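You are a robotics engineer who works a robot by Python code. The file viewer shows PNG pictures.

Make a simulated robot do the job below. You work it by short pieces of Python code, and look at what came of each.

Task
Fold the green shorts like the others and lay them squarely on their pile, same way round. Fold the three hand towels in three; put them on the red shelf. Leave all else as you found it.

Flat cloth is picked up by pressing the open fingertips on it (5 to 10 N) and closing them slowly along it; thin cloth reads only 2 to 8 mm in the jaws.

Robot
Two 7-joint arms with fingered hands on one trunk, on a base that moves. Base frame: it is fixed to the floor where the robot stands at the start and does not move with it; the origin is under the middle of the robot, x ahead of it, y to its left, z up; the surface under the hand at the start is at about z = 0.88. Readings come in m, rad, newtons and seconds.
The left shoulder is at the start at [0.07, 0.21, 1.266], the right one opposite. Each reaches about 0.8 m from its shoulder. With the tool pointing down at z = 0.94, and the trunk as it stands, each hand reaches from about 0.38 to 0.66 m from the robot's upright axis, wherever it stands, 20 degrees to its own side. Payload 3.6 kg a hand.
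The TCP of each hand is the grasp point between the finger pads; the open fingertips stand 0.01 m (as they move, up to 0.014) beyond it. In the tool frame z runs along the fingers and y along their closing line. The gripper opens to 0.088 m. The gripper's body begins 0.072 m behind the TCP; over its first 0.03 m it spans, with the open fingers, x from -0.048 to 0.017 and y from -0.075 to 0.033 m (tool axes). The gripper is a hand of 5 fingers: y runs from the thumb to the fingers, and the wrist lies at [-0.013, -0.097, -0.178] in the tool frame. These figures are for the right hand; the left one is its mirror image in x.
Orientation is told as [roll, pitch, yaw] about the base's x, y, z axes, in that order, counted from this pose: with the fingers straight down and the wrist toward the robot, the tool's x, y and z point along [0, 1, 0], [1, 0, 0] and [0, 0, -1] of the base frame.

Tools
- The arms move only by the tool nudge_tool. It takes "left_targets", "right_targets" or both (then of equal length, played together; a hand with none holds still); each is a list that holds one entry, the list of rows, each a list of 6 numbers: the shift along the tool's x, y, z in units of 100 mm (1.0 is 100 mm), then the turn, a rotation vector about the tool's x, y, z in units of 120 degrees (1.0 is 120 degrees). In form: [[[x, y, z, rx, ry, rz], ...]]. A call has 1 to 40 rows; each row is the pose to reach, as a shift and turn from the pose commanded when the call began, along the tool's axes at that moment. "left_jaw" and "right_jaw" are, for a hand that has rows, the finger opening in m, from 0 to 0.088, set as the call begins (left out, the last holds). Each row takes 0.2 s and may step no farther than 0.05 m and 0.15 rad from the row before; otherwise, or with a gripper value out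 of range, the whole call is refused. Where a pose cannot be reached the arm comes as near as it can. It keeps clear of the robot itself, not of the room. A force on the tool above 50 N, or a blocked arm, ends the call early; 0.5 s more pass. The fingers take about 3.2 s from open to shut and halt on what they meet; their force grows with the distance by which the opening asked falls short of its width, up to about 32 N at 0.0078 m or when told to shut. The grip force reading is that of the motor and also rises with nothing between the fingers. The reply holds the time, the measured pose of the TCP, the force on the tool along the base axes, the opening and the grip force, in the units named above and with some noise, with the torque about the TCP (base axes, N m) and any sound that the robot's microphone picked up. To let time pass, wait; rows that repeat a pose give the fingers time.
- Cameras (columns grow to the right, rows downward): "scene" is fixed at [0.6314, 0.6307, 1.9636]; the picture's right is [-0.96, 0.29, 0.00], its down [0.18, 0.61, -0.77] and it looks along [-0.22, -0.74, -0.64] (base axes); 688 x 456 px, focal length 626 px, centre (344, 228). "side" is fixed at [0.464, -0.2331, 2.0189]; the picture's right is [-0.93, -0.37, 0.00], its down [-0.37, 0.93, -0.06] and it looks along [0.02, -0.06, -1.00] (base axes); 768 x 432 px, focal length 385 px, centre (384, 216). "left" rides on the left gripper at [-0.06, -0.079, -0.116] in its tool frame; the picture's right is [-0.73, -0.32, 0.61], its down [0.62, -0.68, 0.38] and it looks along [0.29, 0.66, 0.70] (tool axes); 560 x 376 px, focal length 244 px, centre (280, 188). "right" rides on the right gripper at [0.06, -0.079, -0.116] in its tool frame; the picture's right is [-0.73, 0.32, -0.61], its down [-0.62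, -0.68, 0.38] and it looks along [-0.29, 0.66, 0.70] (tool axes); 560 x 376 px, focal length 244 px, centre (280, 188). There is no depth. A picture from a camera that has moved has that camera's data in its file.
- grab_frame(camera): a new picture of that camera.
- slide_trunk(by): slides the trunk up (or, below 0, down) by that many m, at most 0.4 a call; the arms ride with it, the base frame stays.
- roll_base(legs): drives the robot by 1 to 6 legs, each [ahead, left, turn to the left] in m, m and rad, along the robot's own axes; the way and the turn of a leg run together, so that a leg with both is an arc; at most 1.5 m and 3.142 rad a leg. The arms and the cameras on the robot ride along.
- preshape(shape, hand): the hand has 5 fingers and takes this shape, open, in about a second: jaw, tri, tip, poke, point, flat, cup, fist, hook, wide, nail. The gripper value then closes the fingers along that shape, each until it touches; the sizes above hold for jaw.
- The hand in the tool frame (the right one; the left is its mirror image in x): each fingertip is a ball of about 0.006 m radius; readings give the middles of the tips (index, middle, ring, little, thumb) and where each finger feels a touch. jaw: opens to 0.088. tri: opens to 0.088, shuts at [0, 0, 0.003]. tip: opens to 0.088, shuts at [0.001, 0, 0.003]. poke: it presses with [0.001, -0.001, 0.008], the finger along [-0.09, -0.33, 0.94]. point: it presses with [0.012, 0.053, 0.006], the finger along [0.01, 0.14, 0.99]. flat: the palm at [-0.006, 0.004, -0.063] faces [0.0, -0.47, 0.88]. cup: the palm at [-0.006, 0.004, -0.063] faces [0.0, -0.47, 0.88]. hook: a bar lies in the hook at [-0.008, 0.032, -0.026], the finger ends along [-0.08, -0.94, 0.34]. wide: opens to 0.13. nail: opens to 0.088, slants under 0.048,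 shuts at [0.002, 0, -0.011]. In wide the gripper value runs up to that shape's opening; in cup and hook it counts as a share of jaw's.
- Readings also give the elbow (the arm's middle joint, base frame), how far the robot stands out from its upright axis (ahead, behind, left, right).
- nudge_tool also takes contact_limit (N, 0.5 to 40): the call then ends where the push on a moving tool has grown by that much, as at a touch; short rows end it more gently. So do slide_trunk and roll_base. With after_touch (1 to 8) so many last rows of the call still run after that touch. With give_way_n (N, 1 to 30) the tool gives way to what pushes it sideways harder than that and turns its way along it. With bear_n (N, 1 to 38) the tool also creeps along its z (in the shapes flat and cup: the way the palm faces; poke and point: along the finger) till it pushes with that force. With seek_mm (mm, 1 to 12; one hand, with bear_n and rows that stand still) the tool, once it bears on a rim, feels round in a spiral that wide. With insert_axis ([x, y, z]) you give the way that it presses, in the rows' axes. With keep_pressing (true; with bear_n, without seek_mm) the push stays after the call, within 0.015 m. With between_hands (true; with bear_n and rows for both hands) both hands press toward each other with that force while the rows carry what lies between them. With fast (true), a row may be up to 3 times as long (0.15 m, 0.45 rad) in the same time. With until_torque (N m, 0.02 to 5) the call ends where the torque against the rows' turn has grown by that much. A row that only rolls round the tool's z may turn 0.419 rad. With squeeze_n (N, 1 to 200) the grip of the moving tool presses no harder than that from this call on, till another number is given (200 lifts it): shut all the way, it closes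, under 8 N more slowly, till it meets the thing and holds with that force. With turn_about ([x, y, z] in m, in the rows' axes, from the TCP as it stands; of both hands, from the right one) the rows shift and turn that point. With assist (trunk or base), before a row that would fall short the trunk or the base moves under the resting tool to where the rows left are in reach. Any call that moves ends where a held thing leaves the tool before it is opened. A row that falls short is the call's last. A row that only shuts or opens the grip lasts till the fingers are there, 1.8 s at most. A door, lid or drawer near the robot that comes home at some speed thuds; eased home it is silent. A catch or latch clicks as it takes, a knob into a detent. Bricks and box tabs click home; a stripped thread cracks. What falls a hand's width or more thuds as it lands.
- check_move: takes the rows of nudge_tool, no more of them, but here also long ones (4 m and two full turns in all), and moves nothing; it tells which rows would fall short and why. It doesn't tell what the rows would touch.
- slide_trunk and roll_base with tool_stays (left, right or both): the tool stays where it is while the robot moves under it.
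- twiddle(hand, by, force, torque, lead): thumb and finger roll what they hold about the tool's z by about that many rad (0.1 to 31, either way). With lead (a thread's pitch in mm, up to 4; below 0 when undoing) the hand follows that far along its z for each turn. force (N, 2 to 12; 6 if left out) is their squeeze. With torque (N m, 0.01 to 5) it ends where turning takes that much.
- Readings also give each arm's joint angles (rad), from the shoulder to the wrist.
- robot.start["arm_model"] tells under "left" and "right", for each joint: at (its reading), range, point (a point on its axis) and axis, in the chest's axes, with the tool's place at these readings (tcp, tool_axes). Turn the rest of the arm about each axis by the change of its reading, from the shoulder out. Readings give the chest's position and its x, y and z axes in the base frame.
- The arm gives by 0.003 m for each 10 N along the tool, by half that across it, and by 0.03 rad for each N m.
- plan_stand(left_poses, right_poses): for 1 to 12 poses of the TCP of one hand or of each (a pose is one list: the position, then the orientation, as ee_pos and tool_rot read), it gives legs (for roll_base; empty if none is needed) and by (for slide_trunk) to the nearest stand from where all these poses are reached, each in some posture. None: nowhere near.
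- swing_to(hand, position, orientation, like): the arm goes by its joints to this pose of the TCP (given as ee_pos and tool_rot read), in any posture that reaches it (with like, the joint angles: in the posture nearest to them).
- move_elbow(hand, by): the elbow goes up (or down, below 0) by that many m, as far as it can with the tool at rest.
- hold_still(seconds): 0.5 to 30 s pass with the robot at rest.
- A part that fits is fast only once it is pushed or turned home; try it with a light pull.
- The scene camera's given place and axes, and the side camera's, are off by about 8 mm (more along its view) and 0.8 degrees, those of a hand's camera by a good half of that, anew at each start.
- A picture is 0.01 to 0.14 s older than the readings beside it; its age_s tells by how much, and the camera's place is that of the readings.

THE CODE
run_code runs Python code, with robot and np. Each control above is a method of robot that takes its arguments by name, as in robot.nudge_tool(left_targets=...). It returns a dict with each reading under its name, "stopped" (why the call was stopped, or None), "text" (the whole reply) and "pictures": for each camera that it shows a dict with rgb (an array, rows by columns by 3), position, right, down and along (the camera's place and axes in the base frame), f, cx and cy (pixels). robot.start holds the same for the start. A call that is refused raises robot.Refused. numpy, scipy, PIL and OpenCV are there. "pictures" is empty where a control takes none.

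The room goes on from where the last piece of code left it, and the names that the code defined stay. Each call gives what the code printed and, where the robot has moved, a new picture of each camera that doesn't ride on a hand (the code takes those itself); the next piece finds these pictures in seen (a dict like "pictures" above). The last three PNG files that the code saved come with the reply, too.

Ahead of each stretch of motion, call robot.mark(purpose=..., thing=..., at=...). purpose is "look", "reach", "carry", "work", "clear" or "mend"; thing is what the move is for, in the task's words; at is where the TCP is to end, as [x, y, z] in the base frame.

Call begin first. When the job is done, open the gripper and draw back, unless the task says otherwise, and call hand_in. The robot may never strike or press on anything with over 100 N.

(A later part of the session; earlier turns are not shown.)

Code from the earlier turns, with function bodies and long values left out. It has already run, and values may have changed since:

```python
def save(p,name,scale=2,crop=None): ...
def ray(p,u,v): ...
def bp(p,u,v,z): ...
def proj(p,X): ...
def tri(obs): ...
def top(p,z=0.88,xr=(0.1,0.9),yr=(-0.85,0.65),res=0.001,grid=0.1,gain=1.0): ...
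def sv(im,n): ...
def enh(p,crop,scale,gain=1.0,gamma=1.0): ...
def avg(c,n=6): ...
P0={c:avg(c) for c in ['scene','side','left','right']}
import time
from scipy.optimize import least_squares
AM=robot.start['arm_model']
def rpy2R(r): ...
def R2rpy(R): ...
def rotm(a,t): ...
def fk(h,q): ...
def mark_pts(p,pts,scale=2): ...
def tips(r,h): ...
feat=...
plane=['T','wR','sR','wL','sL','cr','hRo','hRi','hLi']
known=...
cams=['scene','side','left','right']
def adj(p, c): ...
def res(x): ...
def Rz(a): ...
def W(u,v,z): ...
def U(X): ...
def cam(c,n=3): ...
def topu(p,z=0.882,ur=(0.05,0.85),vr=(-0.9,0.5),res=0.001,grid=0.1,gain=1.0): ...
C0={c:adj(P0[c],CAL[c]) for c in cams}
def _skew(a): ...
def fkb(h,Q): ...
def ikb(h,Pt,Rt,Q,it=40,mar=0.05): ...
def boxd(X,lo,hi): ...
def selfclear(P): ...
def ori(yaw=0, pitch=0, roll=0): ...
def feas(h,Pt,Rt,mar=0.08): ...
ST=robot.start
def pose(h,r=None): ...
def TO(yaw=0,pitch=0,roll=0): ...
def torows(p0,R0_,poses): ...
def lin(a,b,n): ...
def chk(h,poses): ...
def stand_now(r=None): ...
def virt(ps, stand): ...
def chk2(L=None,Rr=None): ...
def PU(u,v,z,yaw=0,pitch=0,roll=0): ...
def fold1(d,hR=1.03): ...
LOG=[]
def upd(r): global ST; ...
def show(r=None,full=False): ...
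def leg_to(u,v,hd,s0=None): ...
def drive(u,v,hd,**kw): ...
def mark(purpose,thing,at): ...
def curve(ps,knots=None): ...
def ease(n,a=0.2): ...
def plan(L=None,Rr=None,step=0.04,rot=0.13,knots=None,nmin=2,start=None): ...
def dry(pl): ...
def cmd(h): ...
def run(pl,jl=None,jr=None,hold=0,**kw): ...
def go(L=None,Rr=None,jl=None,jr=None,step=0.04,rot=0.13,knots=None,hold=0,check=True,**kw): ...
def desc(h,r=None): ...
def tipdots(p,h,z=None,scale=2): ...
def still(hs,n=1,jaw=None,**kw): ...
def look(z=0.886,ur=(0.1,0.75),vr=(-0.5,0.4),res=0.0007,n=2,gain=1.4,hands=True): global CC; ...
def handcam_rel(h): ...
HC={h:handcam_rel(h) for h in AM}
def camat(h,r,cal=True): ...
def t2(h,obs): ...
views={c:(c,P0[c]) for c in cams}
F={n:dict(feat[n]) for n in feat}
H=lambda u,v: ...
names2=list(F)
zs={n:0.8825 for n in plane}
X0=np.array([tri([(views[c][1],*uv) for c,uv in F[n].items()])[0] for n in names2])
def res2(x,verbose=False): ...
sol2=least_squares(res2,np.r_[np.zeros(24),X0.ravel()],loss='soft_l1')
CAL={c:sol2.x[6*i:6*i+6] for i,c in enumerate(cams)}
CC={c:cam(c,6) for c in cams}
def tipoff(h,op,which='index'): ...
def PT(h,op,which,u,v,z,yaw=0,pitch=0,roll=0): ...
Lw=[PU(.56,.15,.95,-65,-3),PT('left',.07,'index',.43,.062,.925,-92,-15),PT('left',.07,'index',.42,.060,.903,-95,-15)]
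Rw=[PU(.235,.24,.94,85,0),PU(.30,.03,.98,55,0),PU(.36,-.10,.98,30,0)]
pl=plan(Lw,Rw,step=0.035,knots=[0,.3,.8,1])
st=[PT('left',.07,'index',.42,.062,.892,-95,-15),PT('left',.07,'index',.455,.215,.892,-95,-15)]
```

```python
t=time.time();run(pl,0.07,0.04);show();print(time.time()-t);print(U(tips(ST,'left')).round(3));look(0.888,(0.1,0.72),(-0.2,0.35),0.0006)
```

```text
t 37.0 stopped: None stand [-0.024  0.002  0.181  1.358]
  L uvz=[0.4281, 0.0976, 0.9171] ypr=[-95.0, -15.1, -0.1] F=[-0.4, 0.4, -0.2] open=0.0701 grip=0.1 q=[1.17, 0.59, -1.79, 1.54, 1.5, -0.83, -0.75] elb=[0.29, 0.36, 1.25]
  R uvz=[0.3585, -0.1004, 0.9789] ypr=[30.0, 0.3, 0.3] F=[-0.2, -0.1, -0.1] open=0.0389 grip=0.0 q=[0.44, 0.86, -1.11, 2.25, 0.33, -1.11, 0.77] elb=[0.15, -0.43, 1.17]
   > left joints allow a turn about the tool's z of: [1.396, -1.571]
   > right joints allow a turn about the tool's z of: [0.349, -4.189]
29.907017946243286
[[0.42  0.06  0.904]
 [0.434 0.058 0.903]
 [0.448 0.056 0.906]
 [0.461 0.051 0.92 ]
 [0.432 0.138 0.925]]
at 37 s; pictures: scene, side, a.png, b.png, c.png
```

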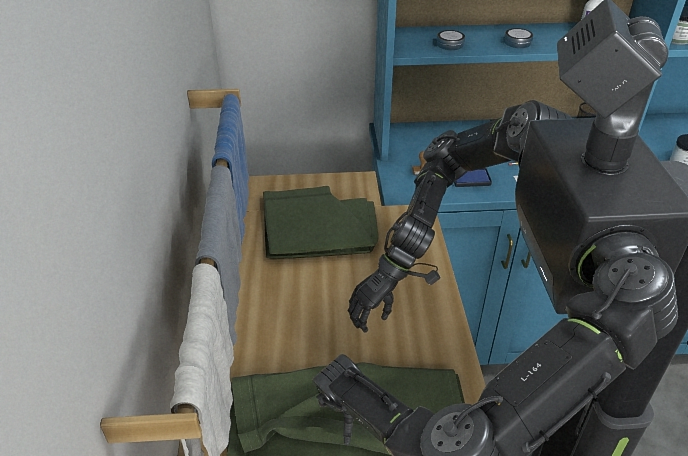

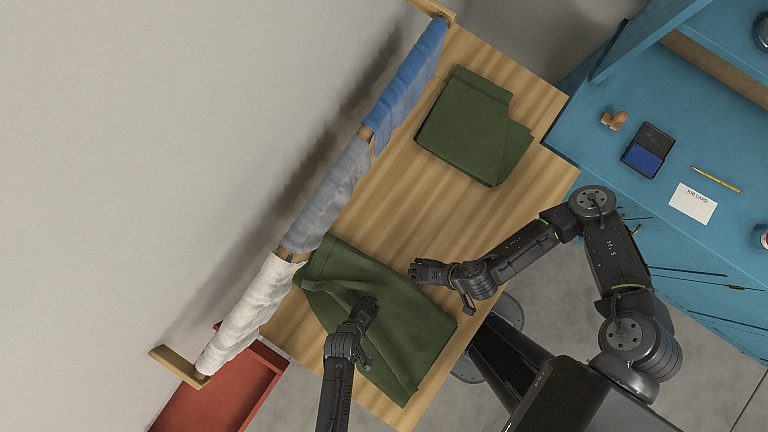

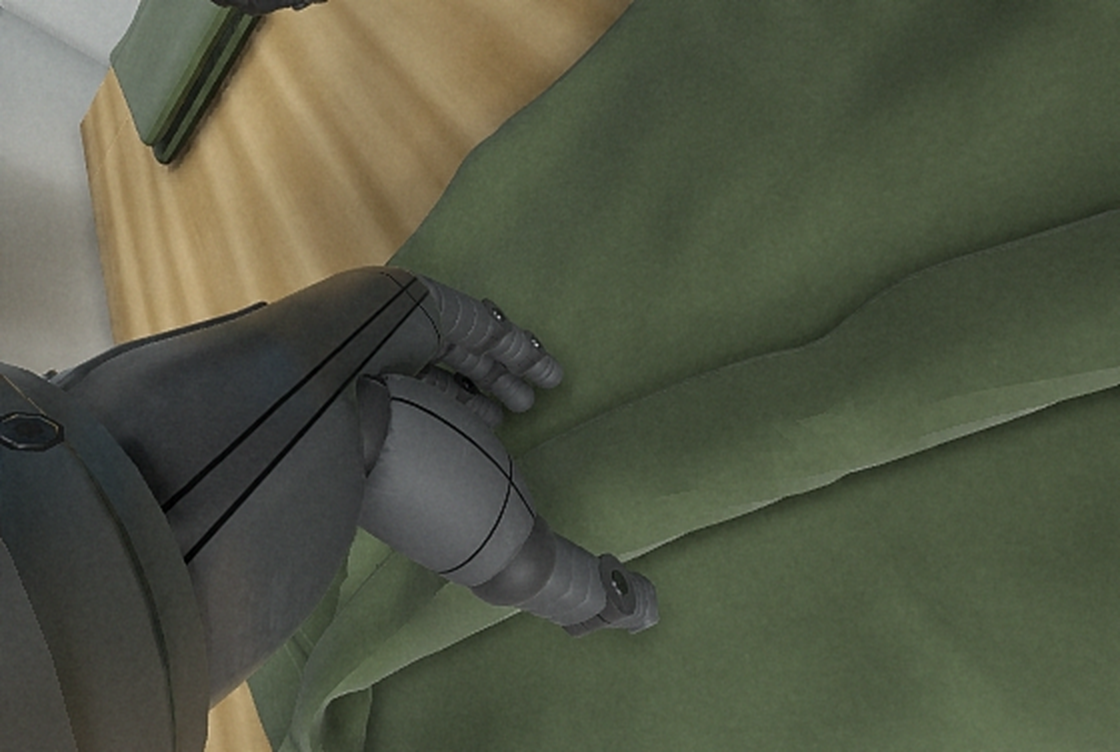

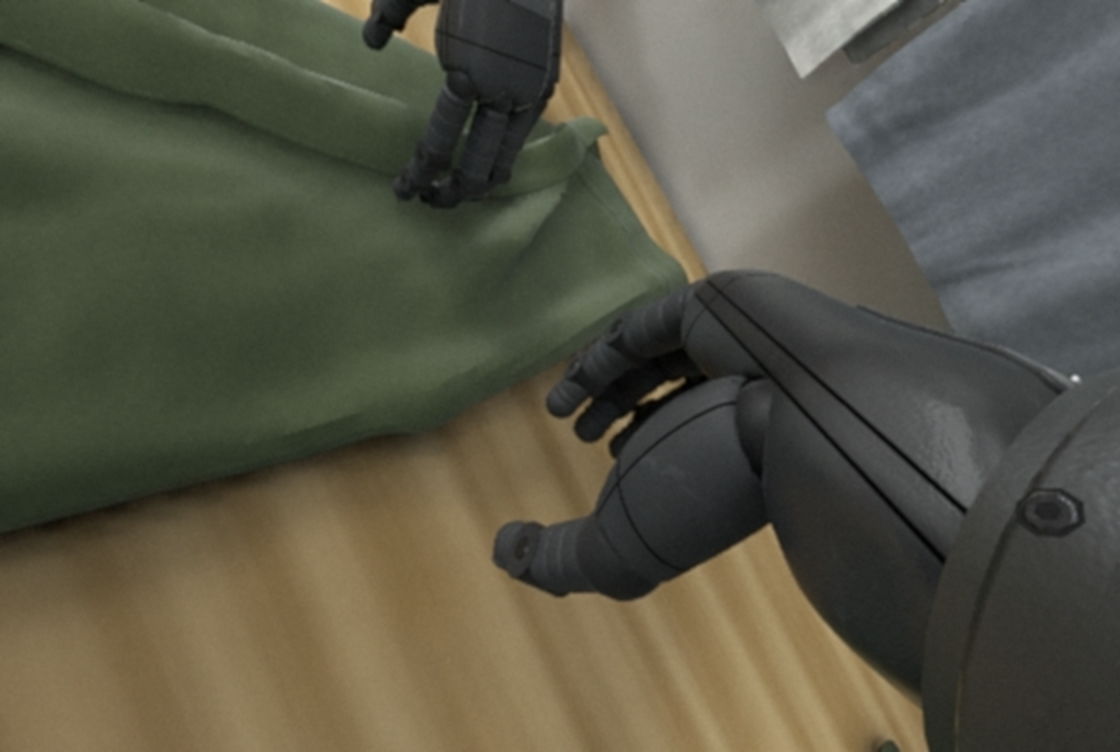

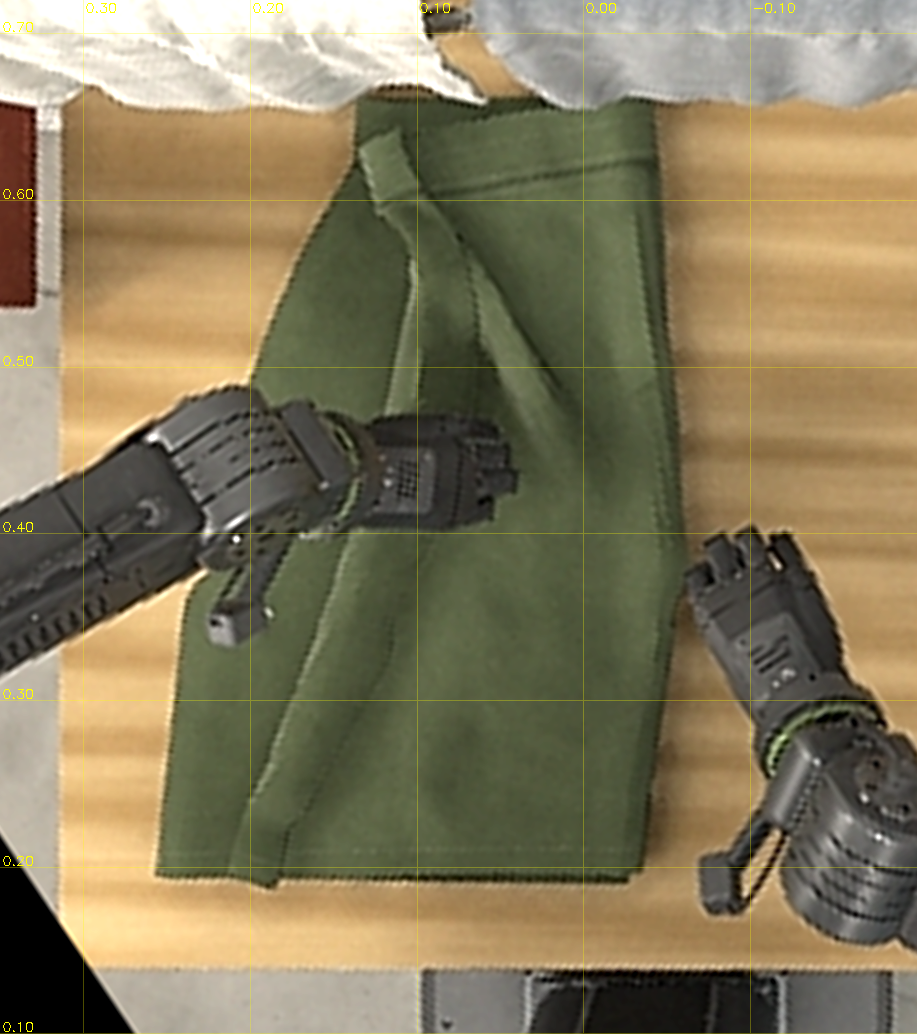

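```python
X,e=tri([(CC['left'],820/2,340/2),(CC['right'],208/2,106/2)]);print(U(X),e)
Lw=[PT('left',.07,'index',.42,.066,.893,-95,-15),PT('left',.07,'index',.424,.085,.891,-95,-15),PT('left',.07,'index',.435,.135,.891,-95,-15)]
t=time.time();go(Lw,step=0.012);show();print(time.time()-t);print(U(tips(ST,'left')).round(3));look(0.888,(0.1,0.72),(-0.2,0.35),0.0006)
```

```text
[0.35038958 0.1128555  0.88971549] [0.000296227905217615, 0.0002962279052176514]
t 39.6 stopped: None stand [-0.024  0.002  0.181  1.358]
  L uvz=[0.4434, 0.1738, 0.9053] ypr=[-95.0, -15.0, -0.1] F=[-0.6, -1.0, -0.2] open=0.0702 grip=0.0 q=[1.14, 0.72, -1.76, 1.46, 1.64, -0.84, -1.02] elb=[0.27, 0.39, 1.25]
  R uvz=[0.3583, -0.1001, 0.9789] ypr=[30.0, 0.3, 0.3] F=[-0.1, 0.2, -0.1] open=0.0389 grip=0.1 q=[0.44, 0.86, -1.11, 2.25, 0.33, -1.11, 0.77] elb=[0.15, -0.43, 1.16]
   > left joints allow a turn about the tool's z of: [1.396, -1.745]
42.7181499004364
[[0.435 0.135 0.892]
 [0.449 0.134 0.892]
 [0.463 0.132 0.894]
 [0.476 0.128 0.908]
 [0.448 0.215 0.913]]
at 40 s; pictures: scene, side, a.png, b.png, c.png
```

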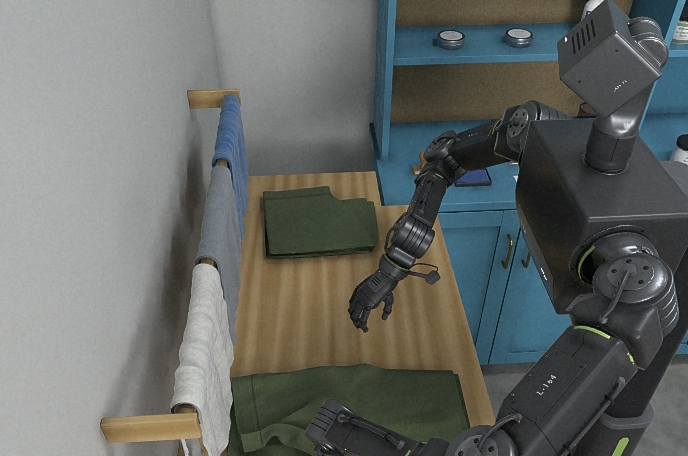

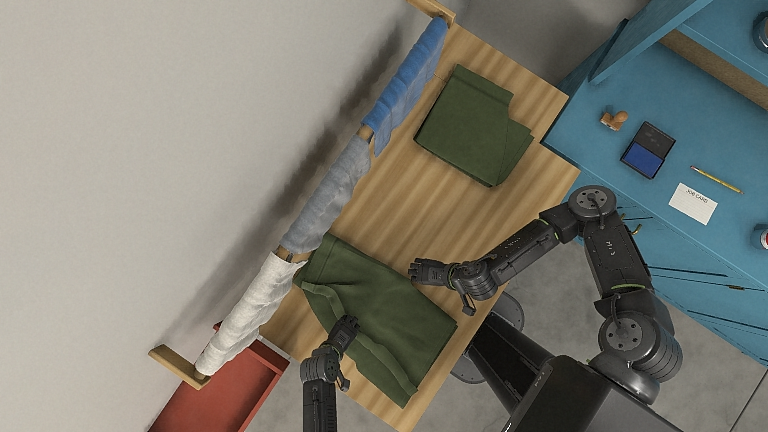

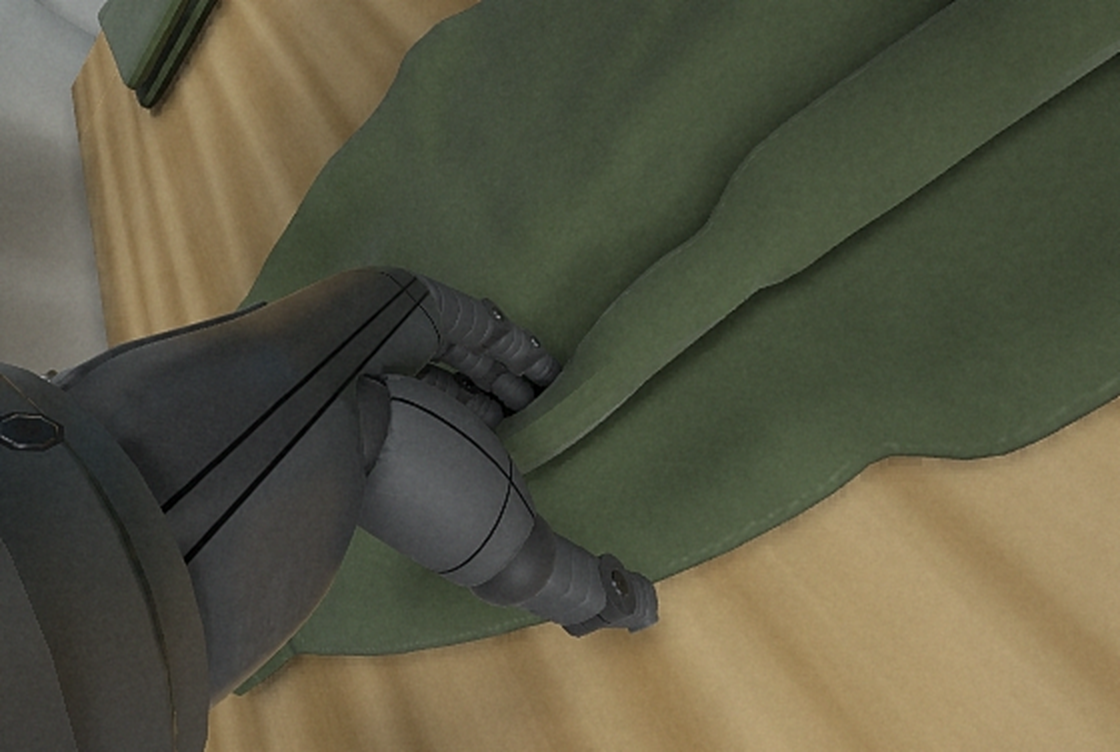

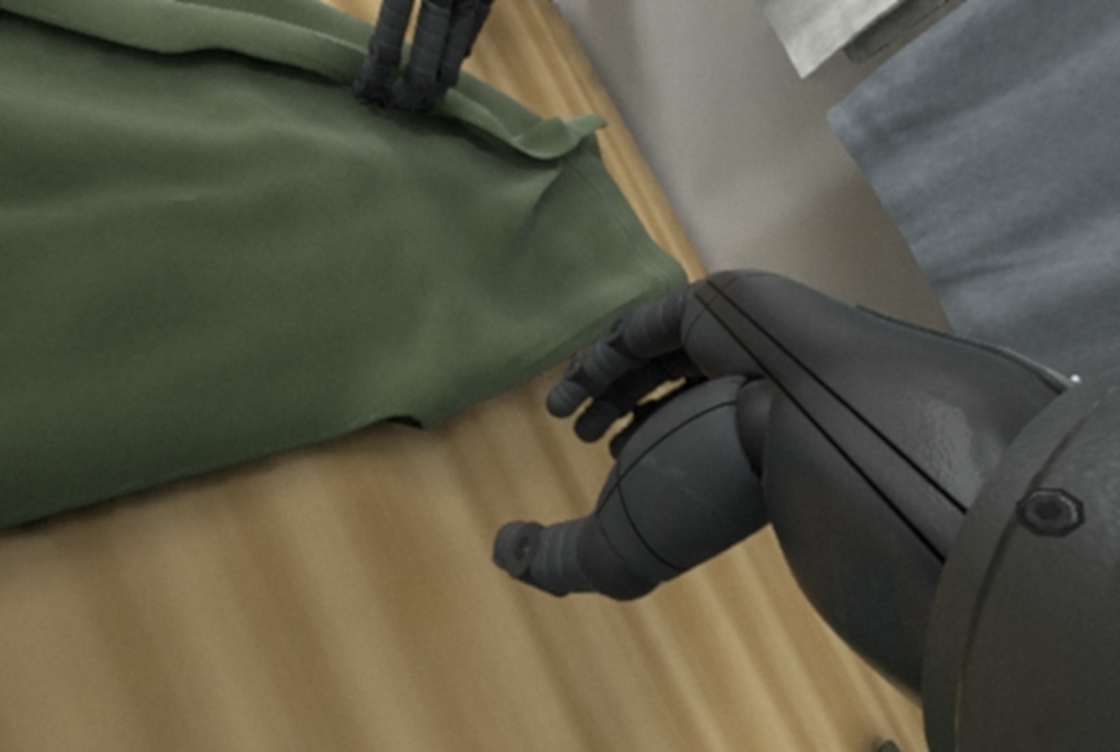

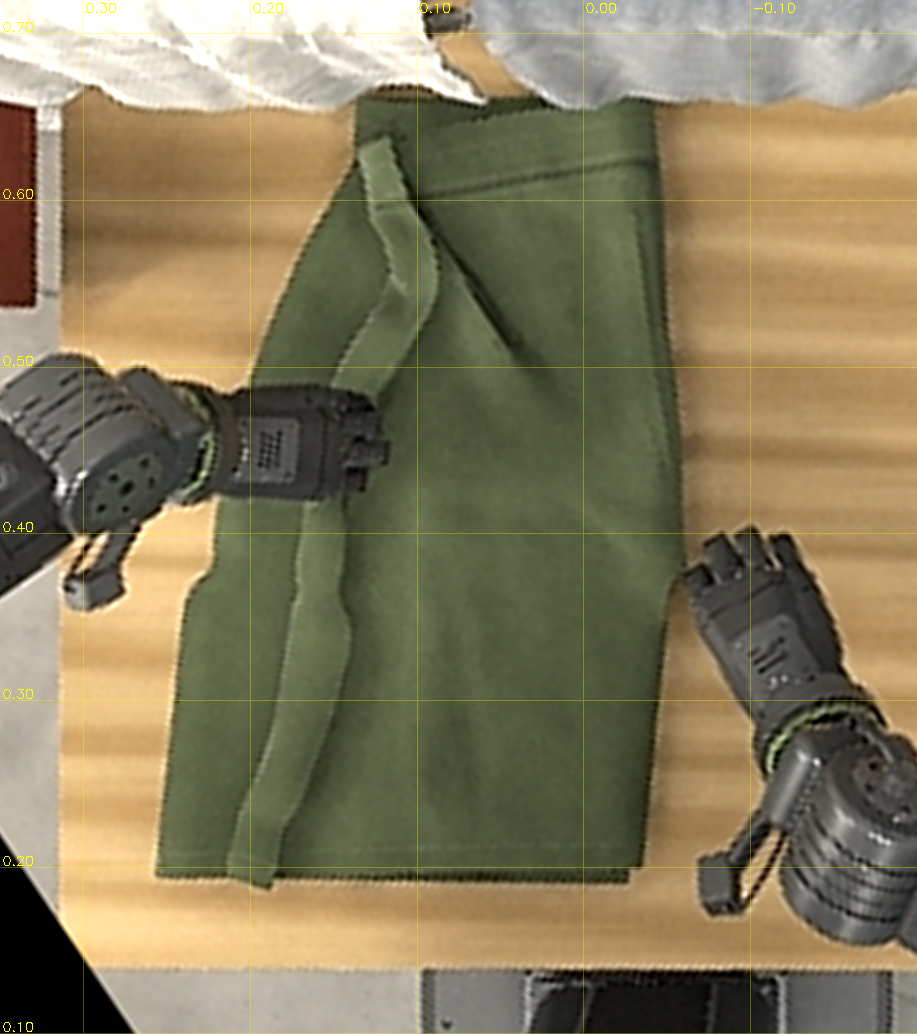

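```python
Lw=[PT('left',.07,'index',.432,.18,.890,-95,-15),PT('left',.07,'index',.425,.215,.891,-95,-15)]
t=time.time();go(Lw,step=0.014);show();print(time.time()-t);print(U(tips(ST,'left')).round(3));look(0.888,(0.1,0.72),(-0.2,0.35),0.0006)
```

```text
t 41.7 stopped: None stand [-0.024  0.002  0.181  1.358]
  L uvz=[0.4333, 0.2536, 0.9044] ypr=[-95.0, -15.0, -0.1] F=[0.1, -1.5, 1.4] open=0.0698 grip=0.1 q=[1.12, 0.88, -1.75, 1.46, 1.74, -0.86, -1.24] elb=[0.24, 0.43, 1.26]
  R uvz=[0.3584, -0.1001, 0.9789] ypr=[30.0, 0.3, 0.3] F=[-0.1, 0.2, -0.2] open=0.0389 grip=0.0 q=[0.44, 0.86, -1.11, 2.25, 0.33, -1.11, 0.77] elb=[0.15, -0.43, 1.16]
   > left joints allow a turn about the tool's z of: [1.745, -1.92]
43.57892918586731
[[0.425 0.216 0.891]
 [0.44  0.215 0.891]
 [0.453 0.212 0.893]
 [0.466 0.207 0.907]
 [0.437 0.295 0.912]]
at 42 s; pictures: scene, side, a.png, b.png, c.png
```

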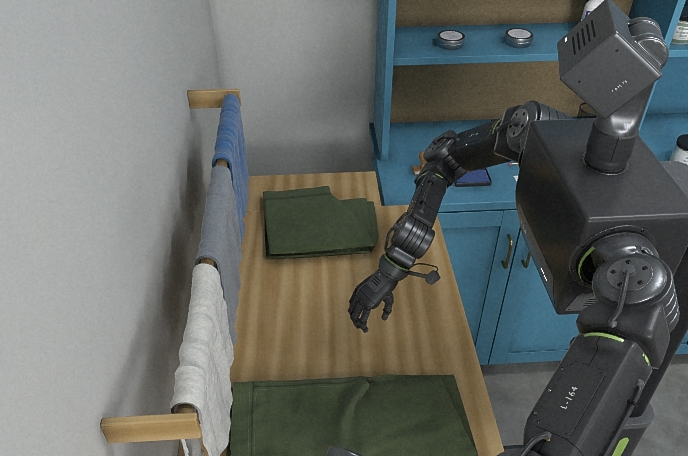

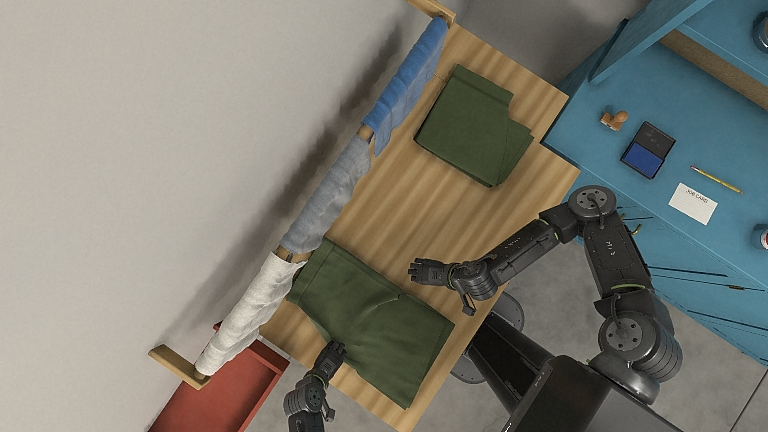

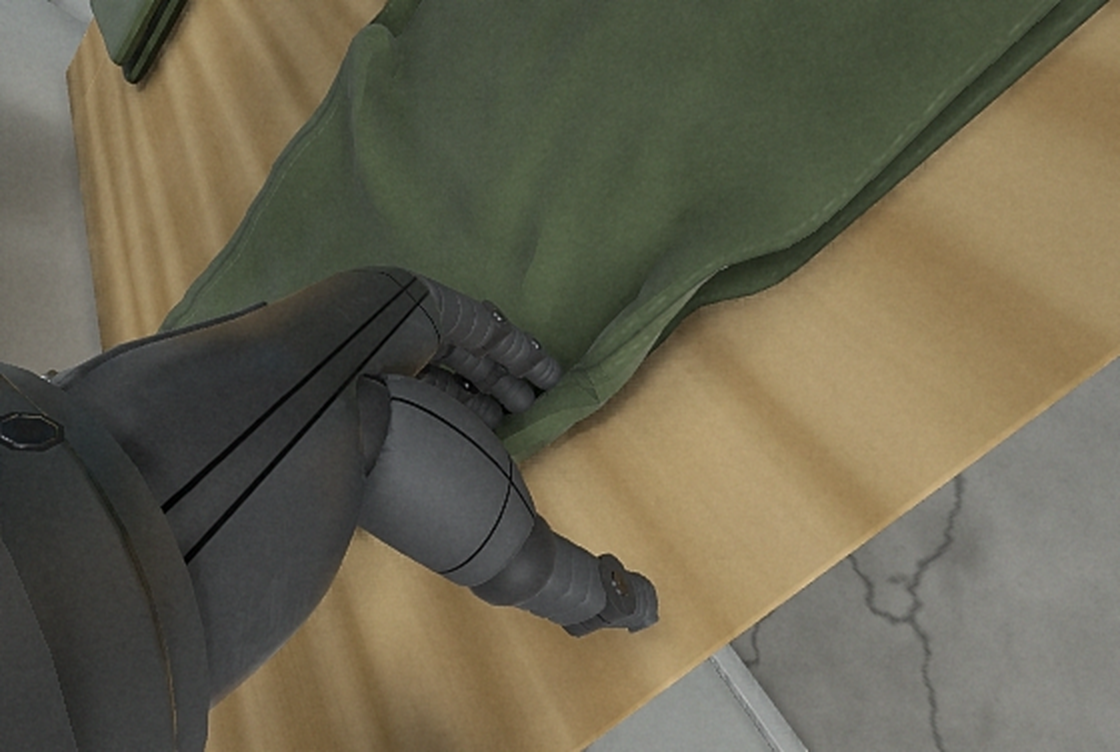

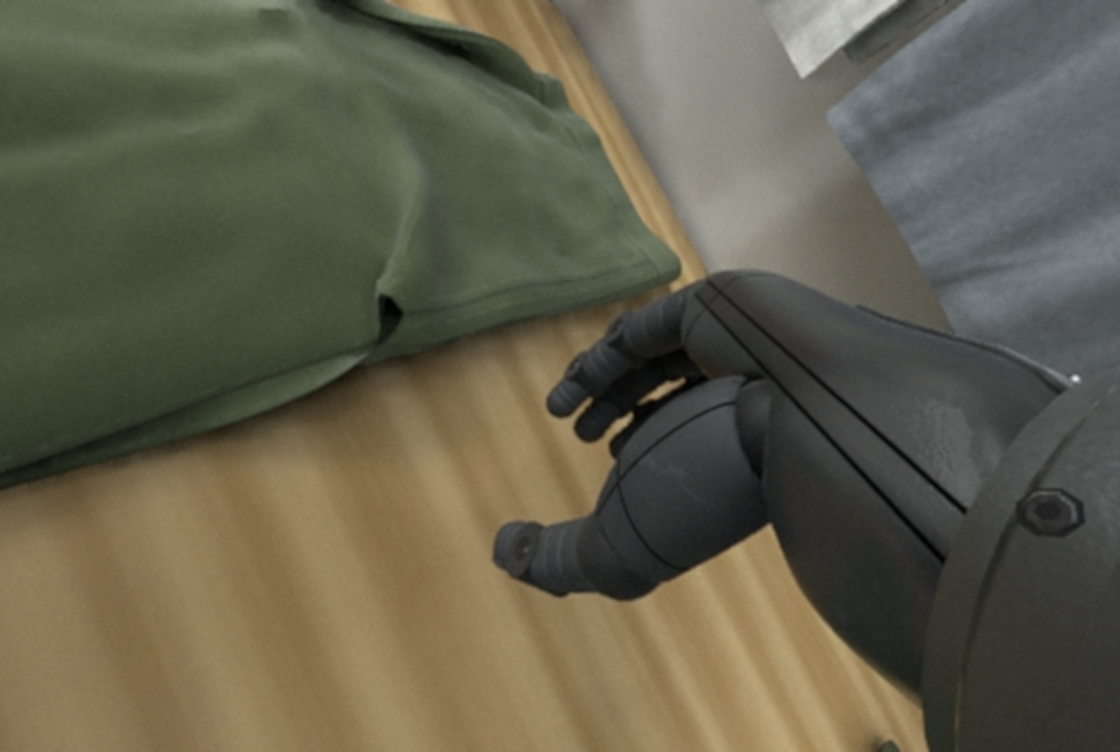

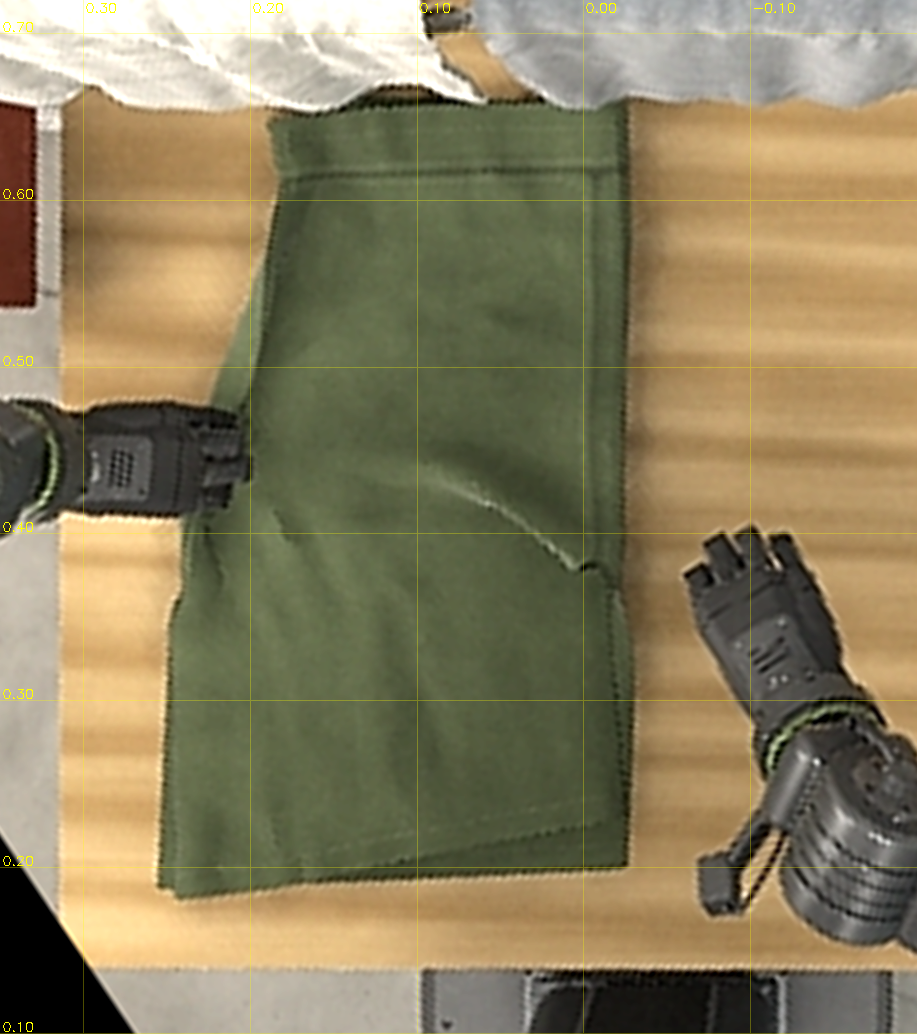

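```python
Lw=[PT('left',.07,'index',.425,.217,.912,-95,-12),PT('left',.07,'index',.43,.232,.93,-88,-8),PU(.50,.24,.985,-50,0)]
t=time.time();go(Lw,step=0.025,knots=[0,.2,.4,1]);show();print(time.time()-t);look(0.886,(0.1,0.72),(-0.2,0.35),0.0006,n=4,gain=1.8)
```

```text
t 44.5 stopped: None stand [-0.024  0.002  0.181  1.358]
  L uvz=[0.5003, 0.2402, 0.9857] ypr=[-50.5, 0.4, 0.4] F=[-0.8, 0.5, -0.2] open=0.0706 grip=0.0 q=[1.21, 1.02, -1.7, 1.61, 1.62, -0.52, -0.43] elb=[0.22, 0.46, 1.29]
  R uvz=[0.3581, -0.0995, 0.979] ypr=[30.0, 0.3, 0.3] F=[0.1, 0.1, -0.1] open=0.0389 grip=0.2 q=[0.44, 0.86, -1.11, 2.25, 0.33, -1.12, 0.77] elb=[0.15, -0.43, 1.16]
   > left joints allow a turn about the tool's z of: [1.396, 0.0]
25.507609605789185
at 44 s; pictures: scene, side, a.png, b.png, c.png
```

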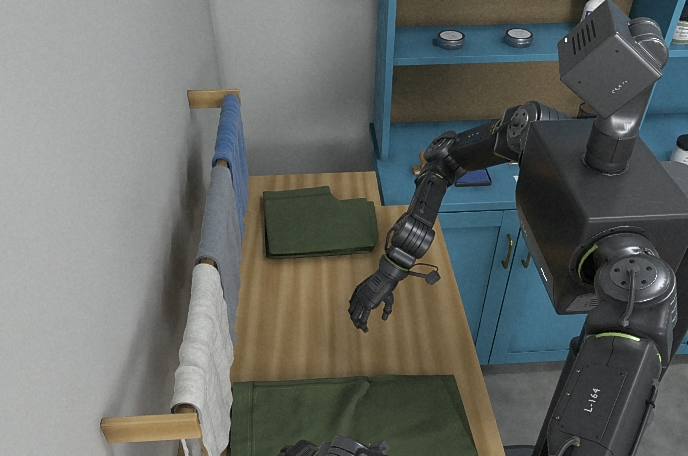

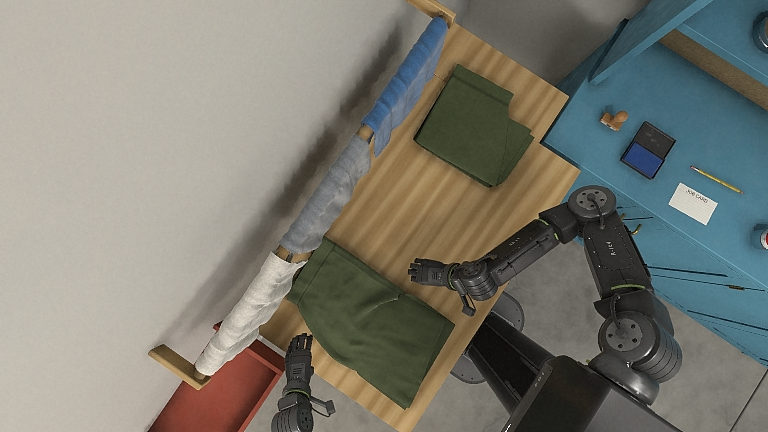

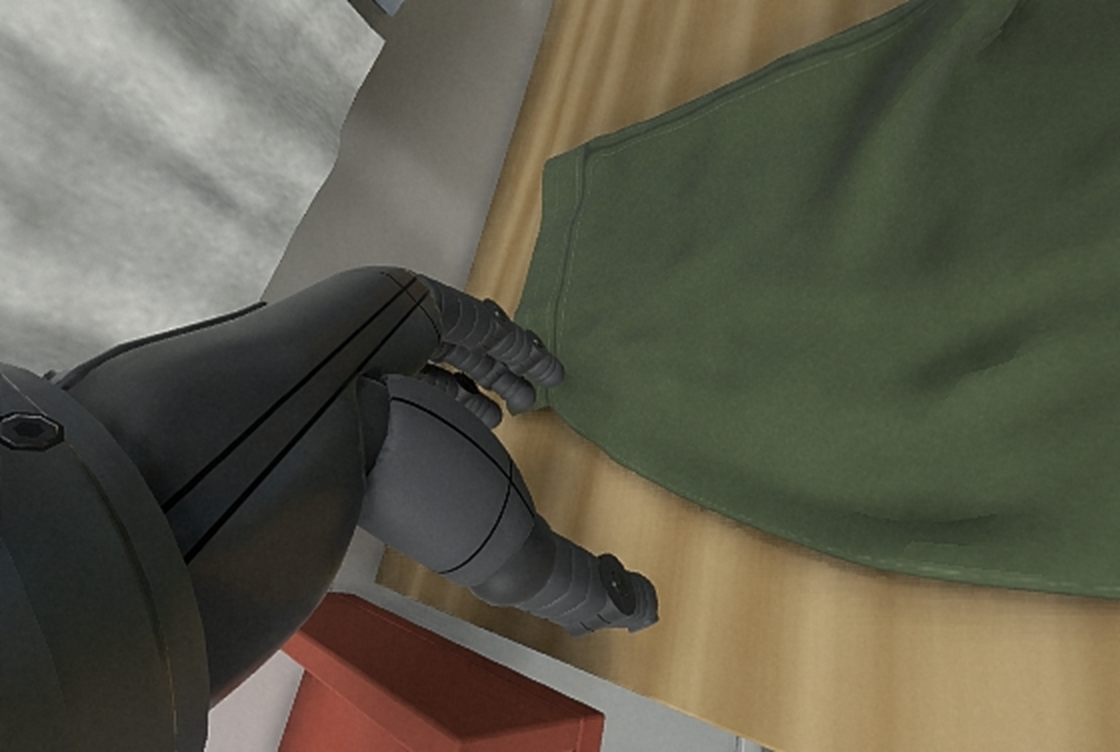

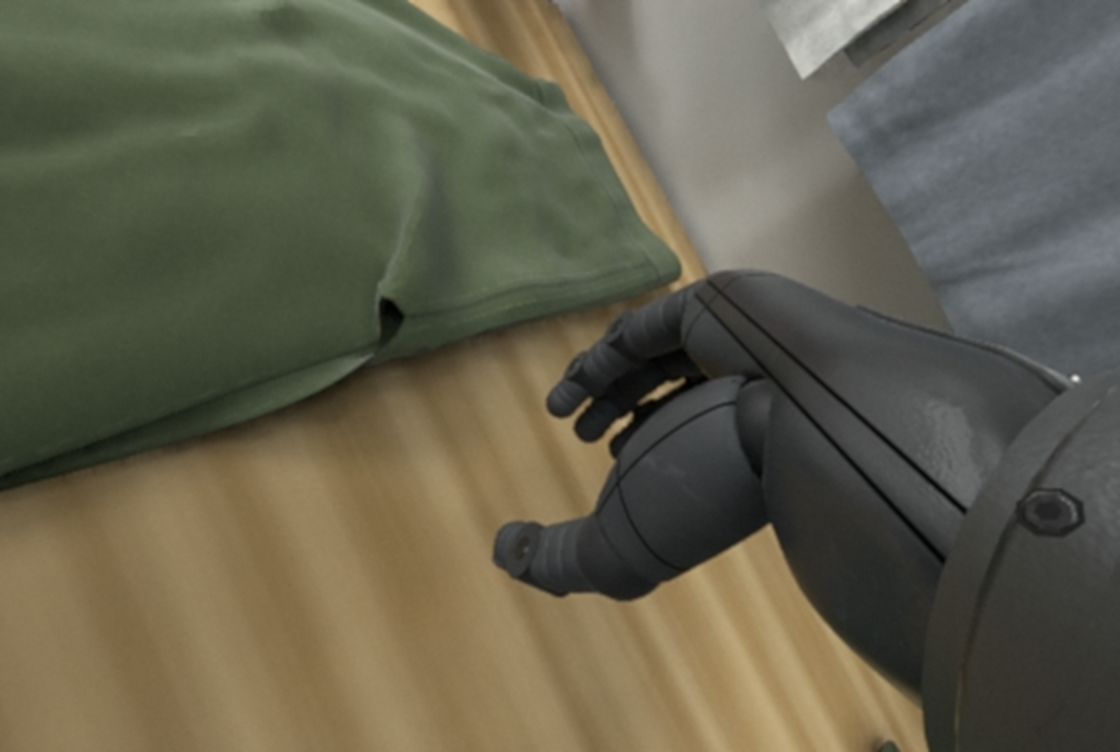

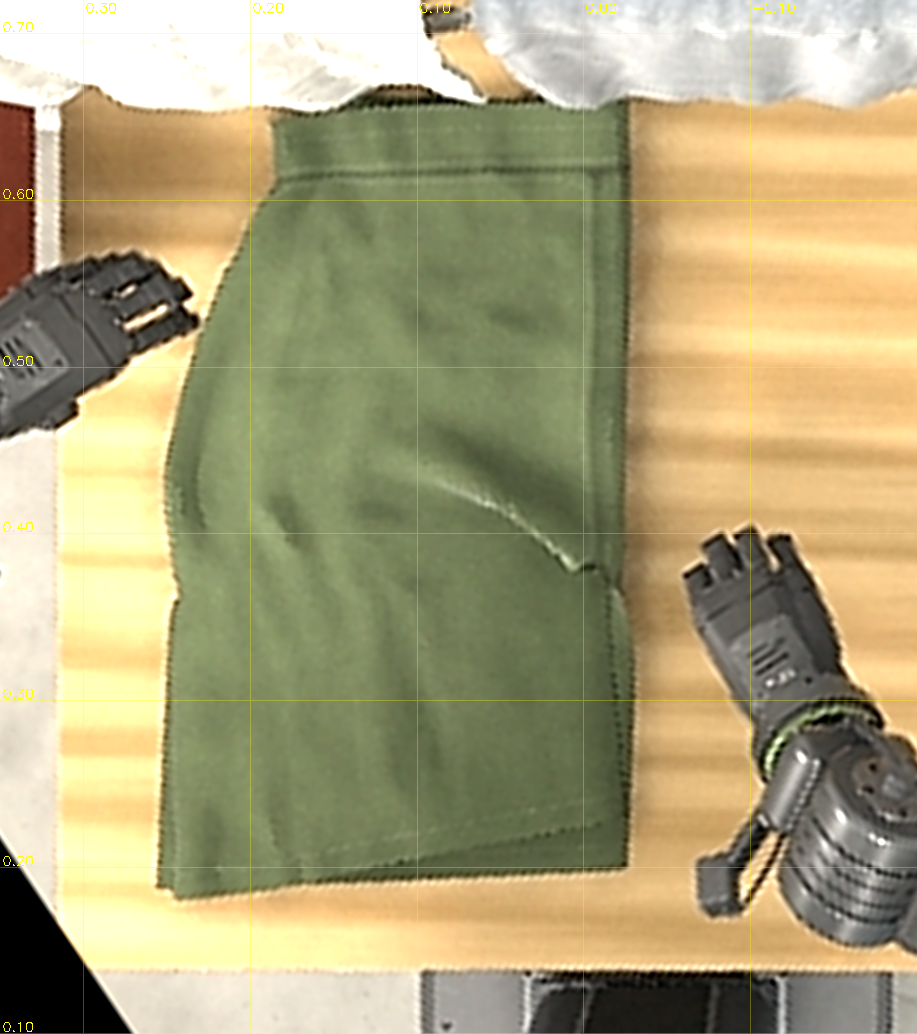

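```python
mark('mend','green shorts',(.49,-.05,.90))
Rw=[PT('right',.04,'index',.47,0.012,.93,70,-10),PT('right',.04,'index',.48,0.018,.897,78,-15)]
go(None,Rw,step=0.035)
Rw=[PT('right',.04,'index',.48,0.018,.8895,78,-15),PT('right',.04,'index',.48,-0.002,.8895,78,-15)]
t=time.time();go(None,Rw,step=0.008);show();print(time.time()-t);print(U(tips(ST,'right')).round(4));look(0.886,(0.1,0.72),(-0.2,0.35),0.0006,n=3,gain=1.8)
```

```text
t 49.1 stopped: None stand [-0.024  0.002  0.181  1.357]
  L uvz=[0.5003, 0.2414, 0.9856] ypr=[-50.4, 0.4, 0.3] F=[-0.3, 0.2, 0.0] open=0.0706 grip=0.0 q=[1.22, 1.03, -1.7, 1.61, 1.62, -0.52, -0.43] elb=[0.22, 0.46, 1.29]
  R uvz=[0.4795, -0.026, 0.9011] ypr=[77.9, -15.0, 0.0] F=[-0.3, 2.7, 1.6] open=0.0403 grip=0.1 q=[0.91, 0.33, -1.35, 1.24, 1.18, -1.01, -0.53] elb=[0.29, -0.28, 1.18]
   > right joints allow a turn about the tool's z of: [1.222, -0.698]
35.568317890167236
[[ 0.4789 -0.0022  0.8904]
 [ 0.4939 -0.003   0.8918]
 [ 0.5074 -0.0058  0.8946]
 [ 0.5214 -0.0049  0.9029]
 [ 0.4745 -0.0509  0.9054]]
at 49 s; pictures: scene, side, a.png, b.png, c.png
```

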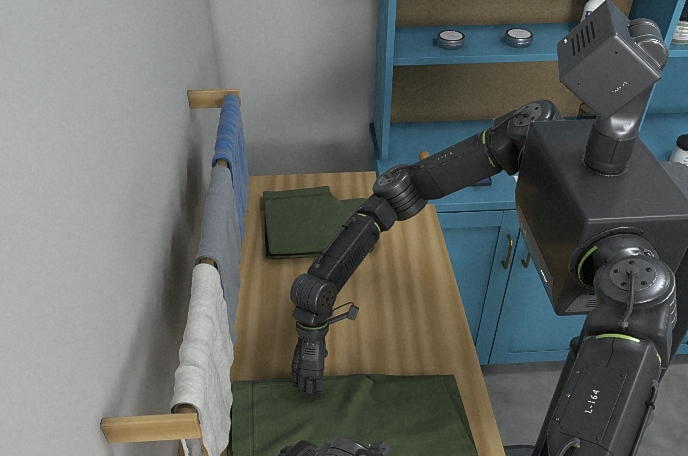

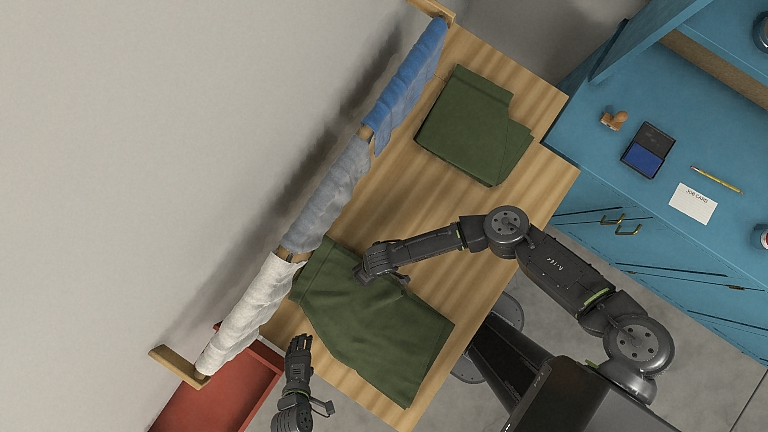

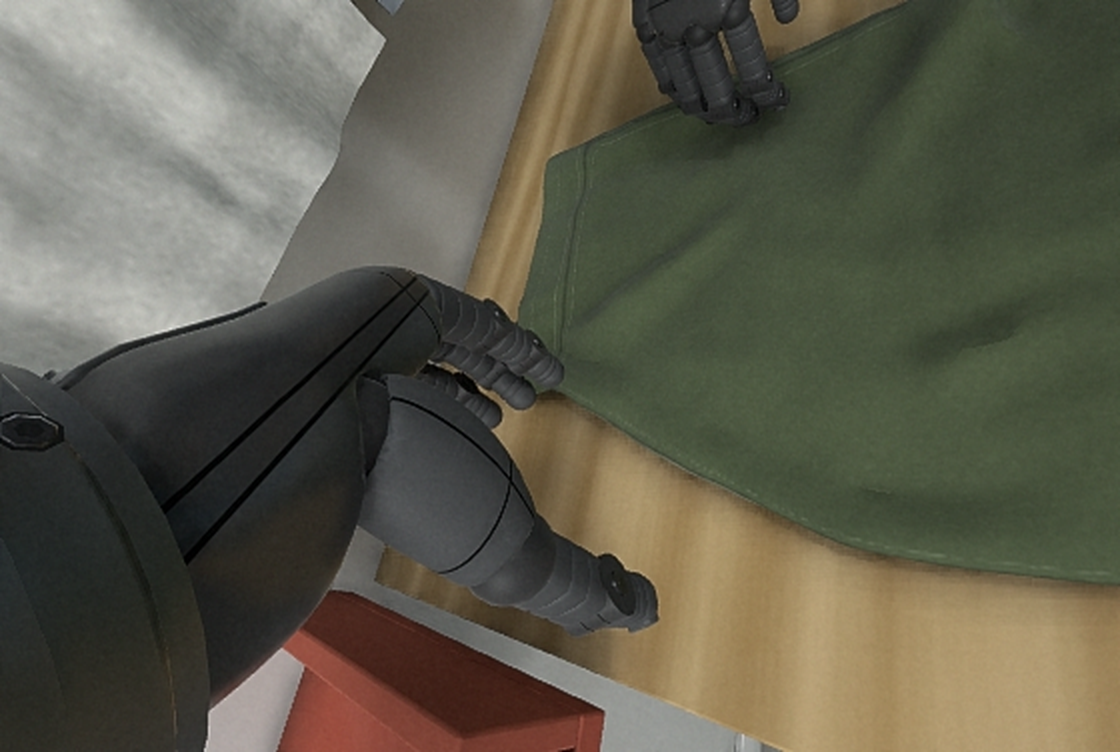

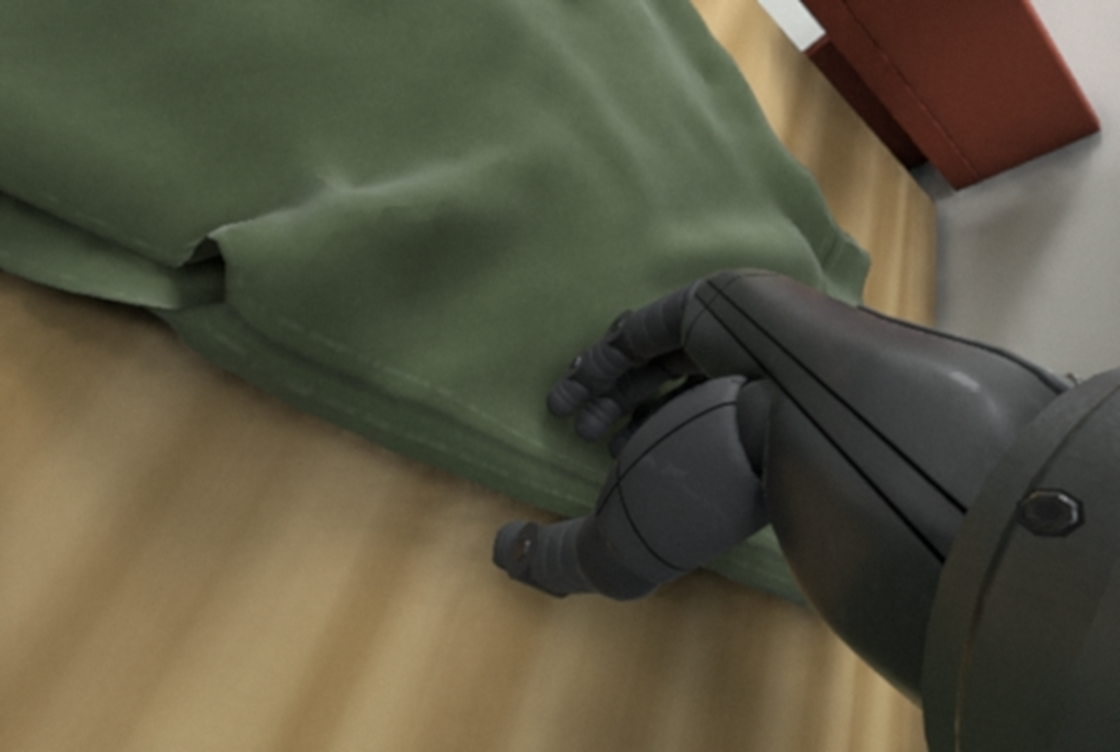

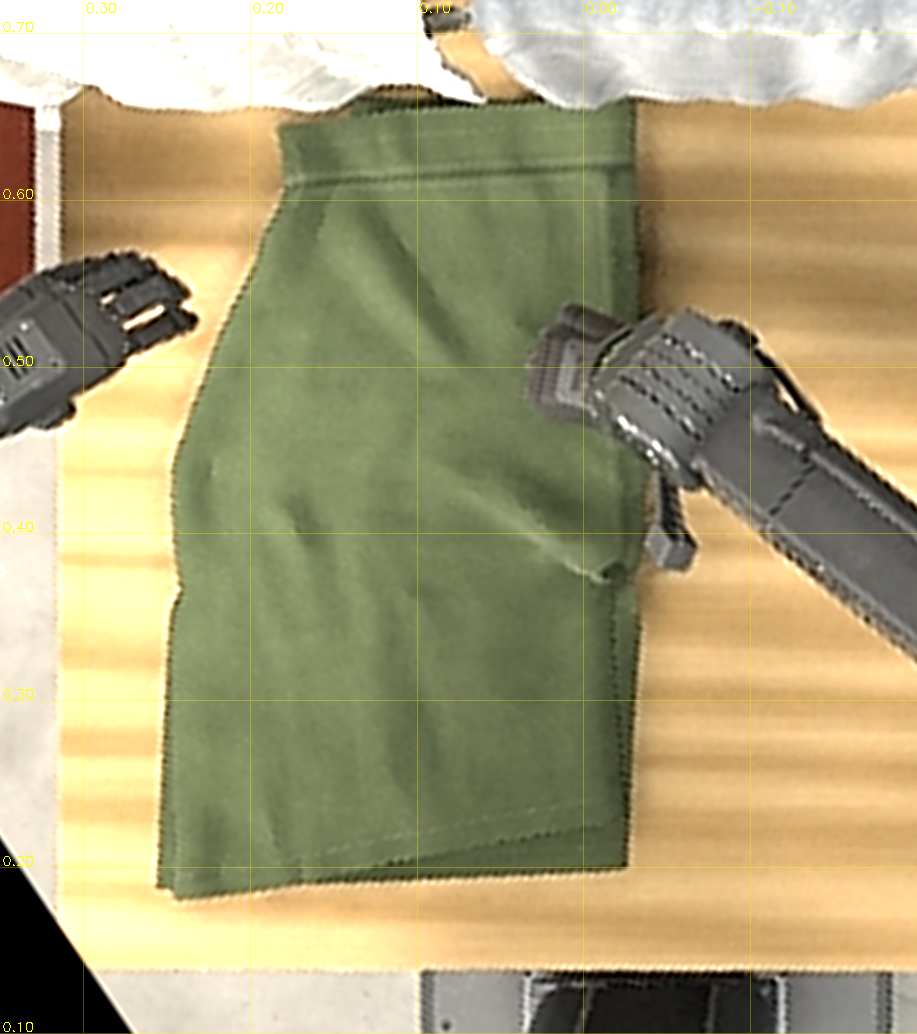

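```python
Rw=[PT('right',.04,'index',.485,-0.030,.889,78,-15)]
go(None,Rw,step=0.008);show()
Rw=[PT('right',.04,'index',.487,-0.032,.915,76,-13),PT('right',.04,'index',.56,0.0,.925,55,-8),PT('right',.04,'index',.625,0.025,.905,35,-10)]
pl=plan(None,Rw,step=0.035);print(dry(pl))
st=[PT('right',.04,'index',.632,0.025,.889,35,-10),PT('right',.04,'index',.64,-0.01,.889,35,-10)]
print(chk2(Rr=pl['right']+st))
look(0.886,(0.1,0.72),(-0.2,0.35),0.0006,n=3,gain=1.8)
```

```text
t 50.7 stopped: None stand [-0.024  0.002  0.181  1.357]
  L uvz=[0.5002, 0.2416, 0.9857] ypr=[-50.4, 0.4, 0.3] F=[-0.2, 0.3, -0.2] open=0.0706 grip=0.1 q=[1.22, 1.03, -1.7, 1.61, 1.63, -0.52, -0.43] elb=[0.22, 0.46, 1.29]
  R uvz=[0.4845, -0.0545, 0.9001] ypr=[78.0, -14.9, 0.0] F=[-0.8, 3.4, 4.6] open=0.0401 grip=0.1 q=[0.9, 0.39, -1.33, 1.25, 1.21, -1.01, -0.6] elb=[0.28, -0.3, 1.18]
   > right joints allow a turn about the tool's z of: [1.396, -0.873]
8 rows: every row is in reach
right hand would fall short: row 9, 10 (row 9: the arm is stretched; short by 0.012 m and 0.0 rad; the last pose is in reach with the trunk moved by -0.05 m; with assist the robot looks for a place from which the rows are in reach)
at 51 s; pictures: scene, side, a.png, b.png, c.png
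```

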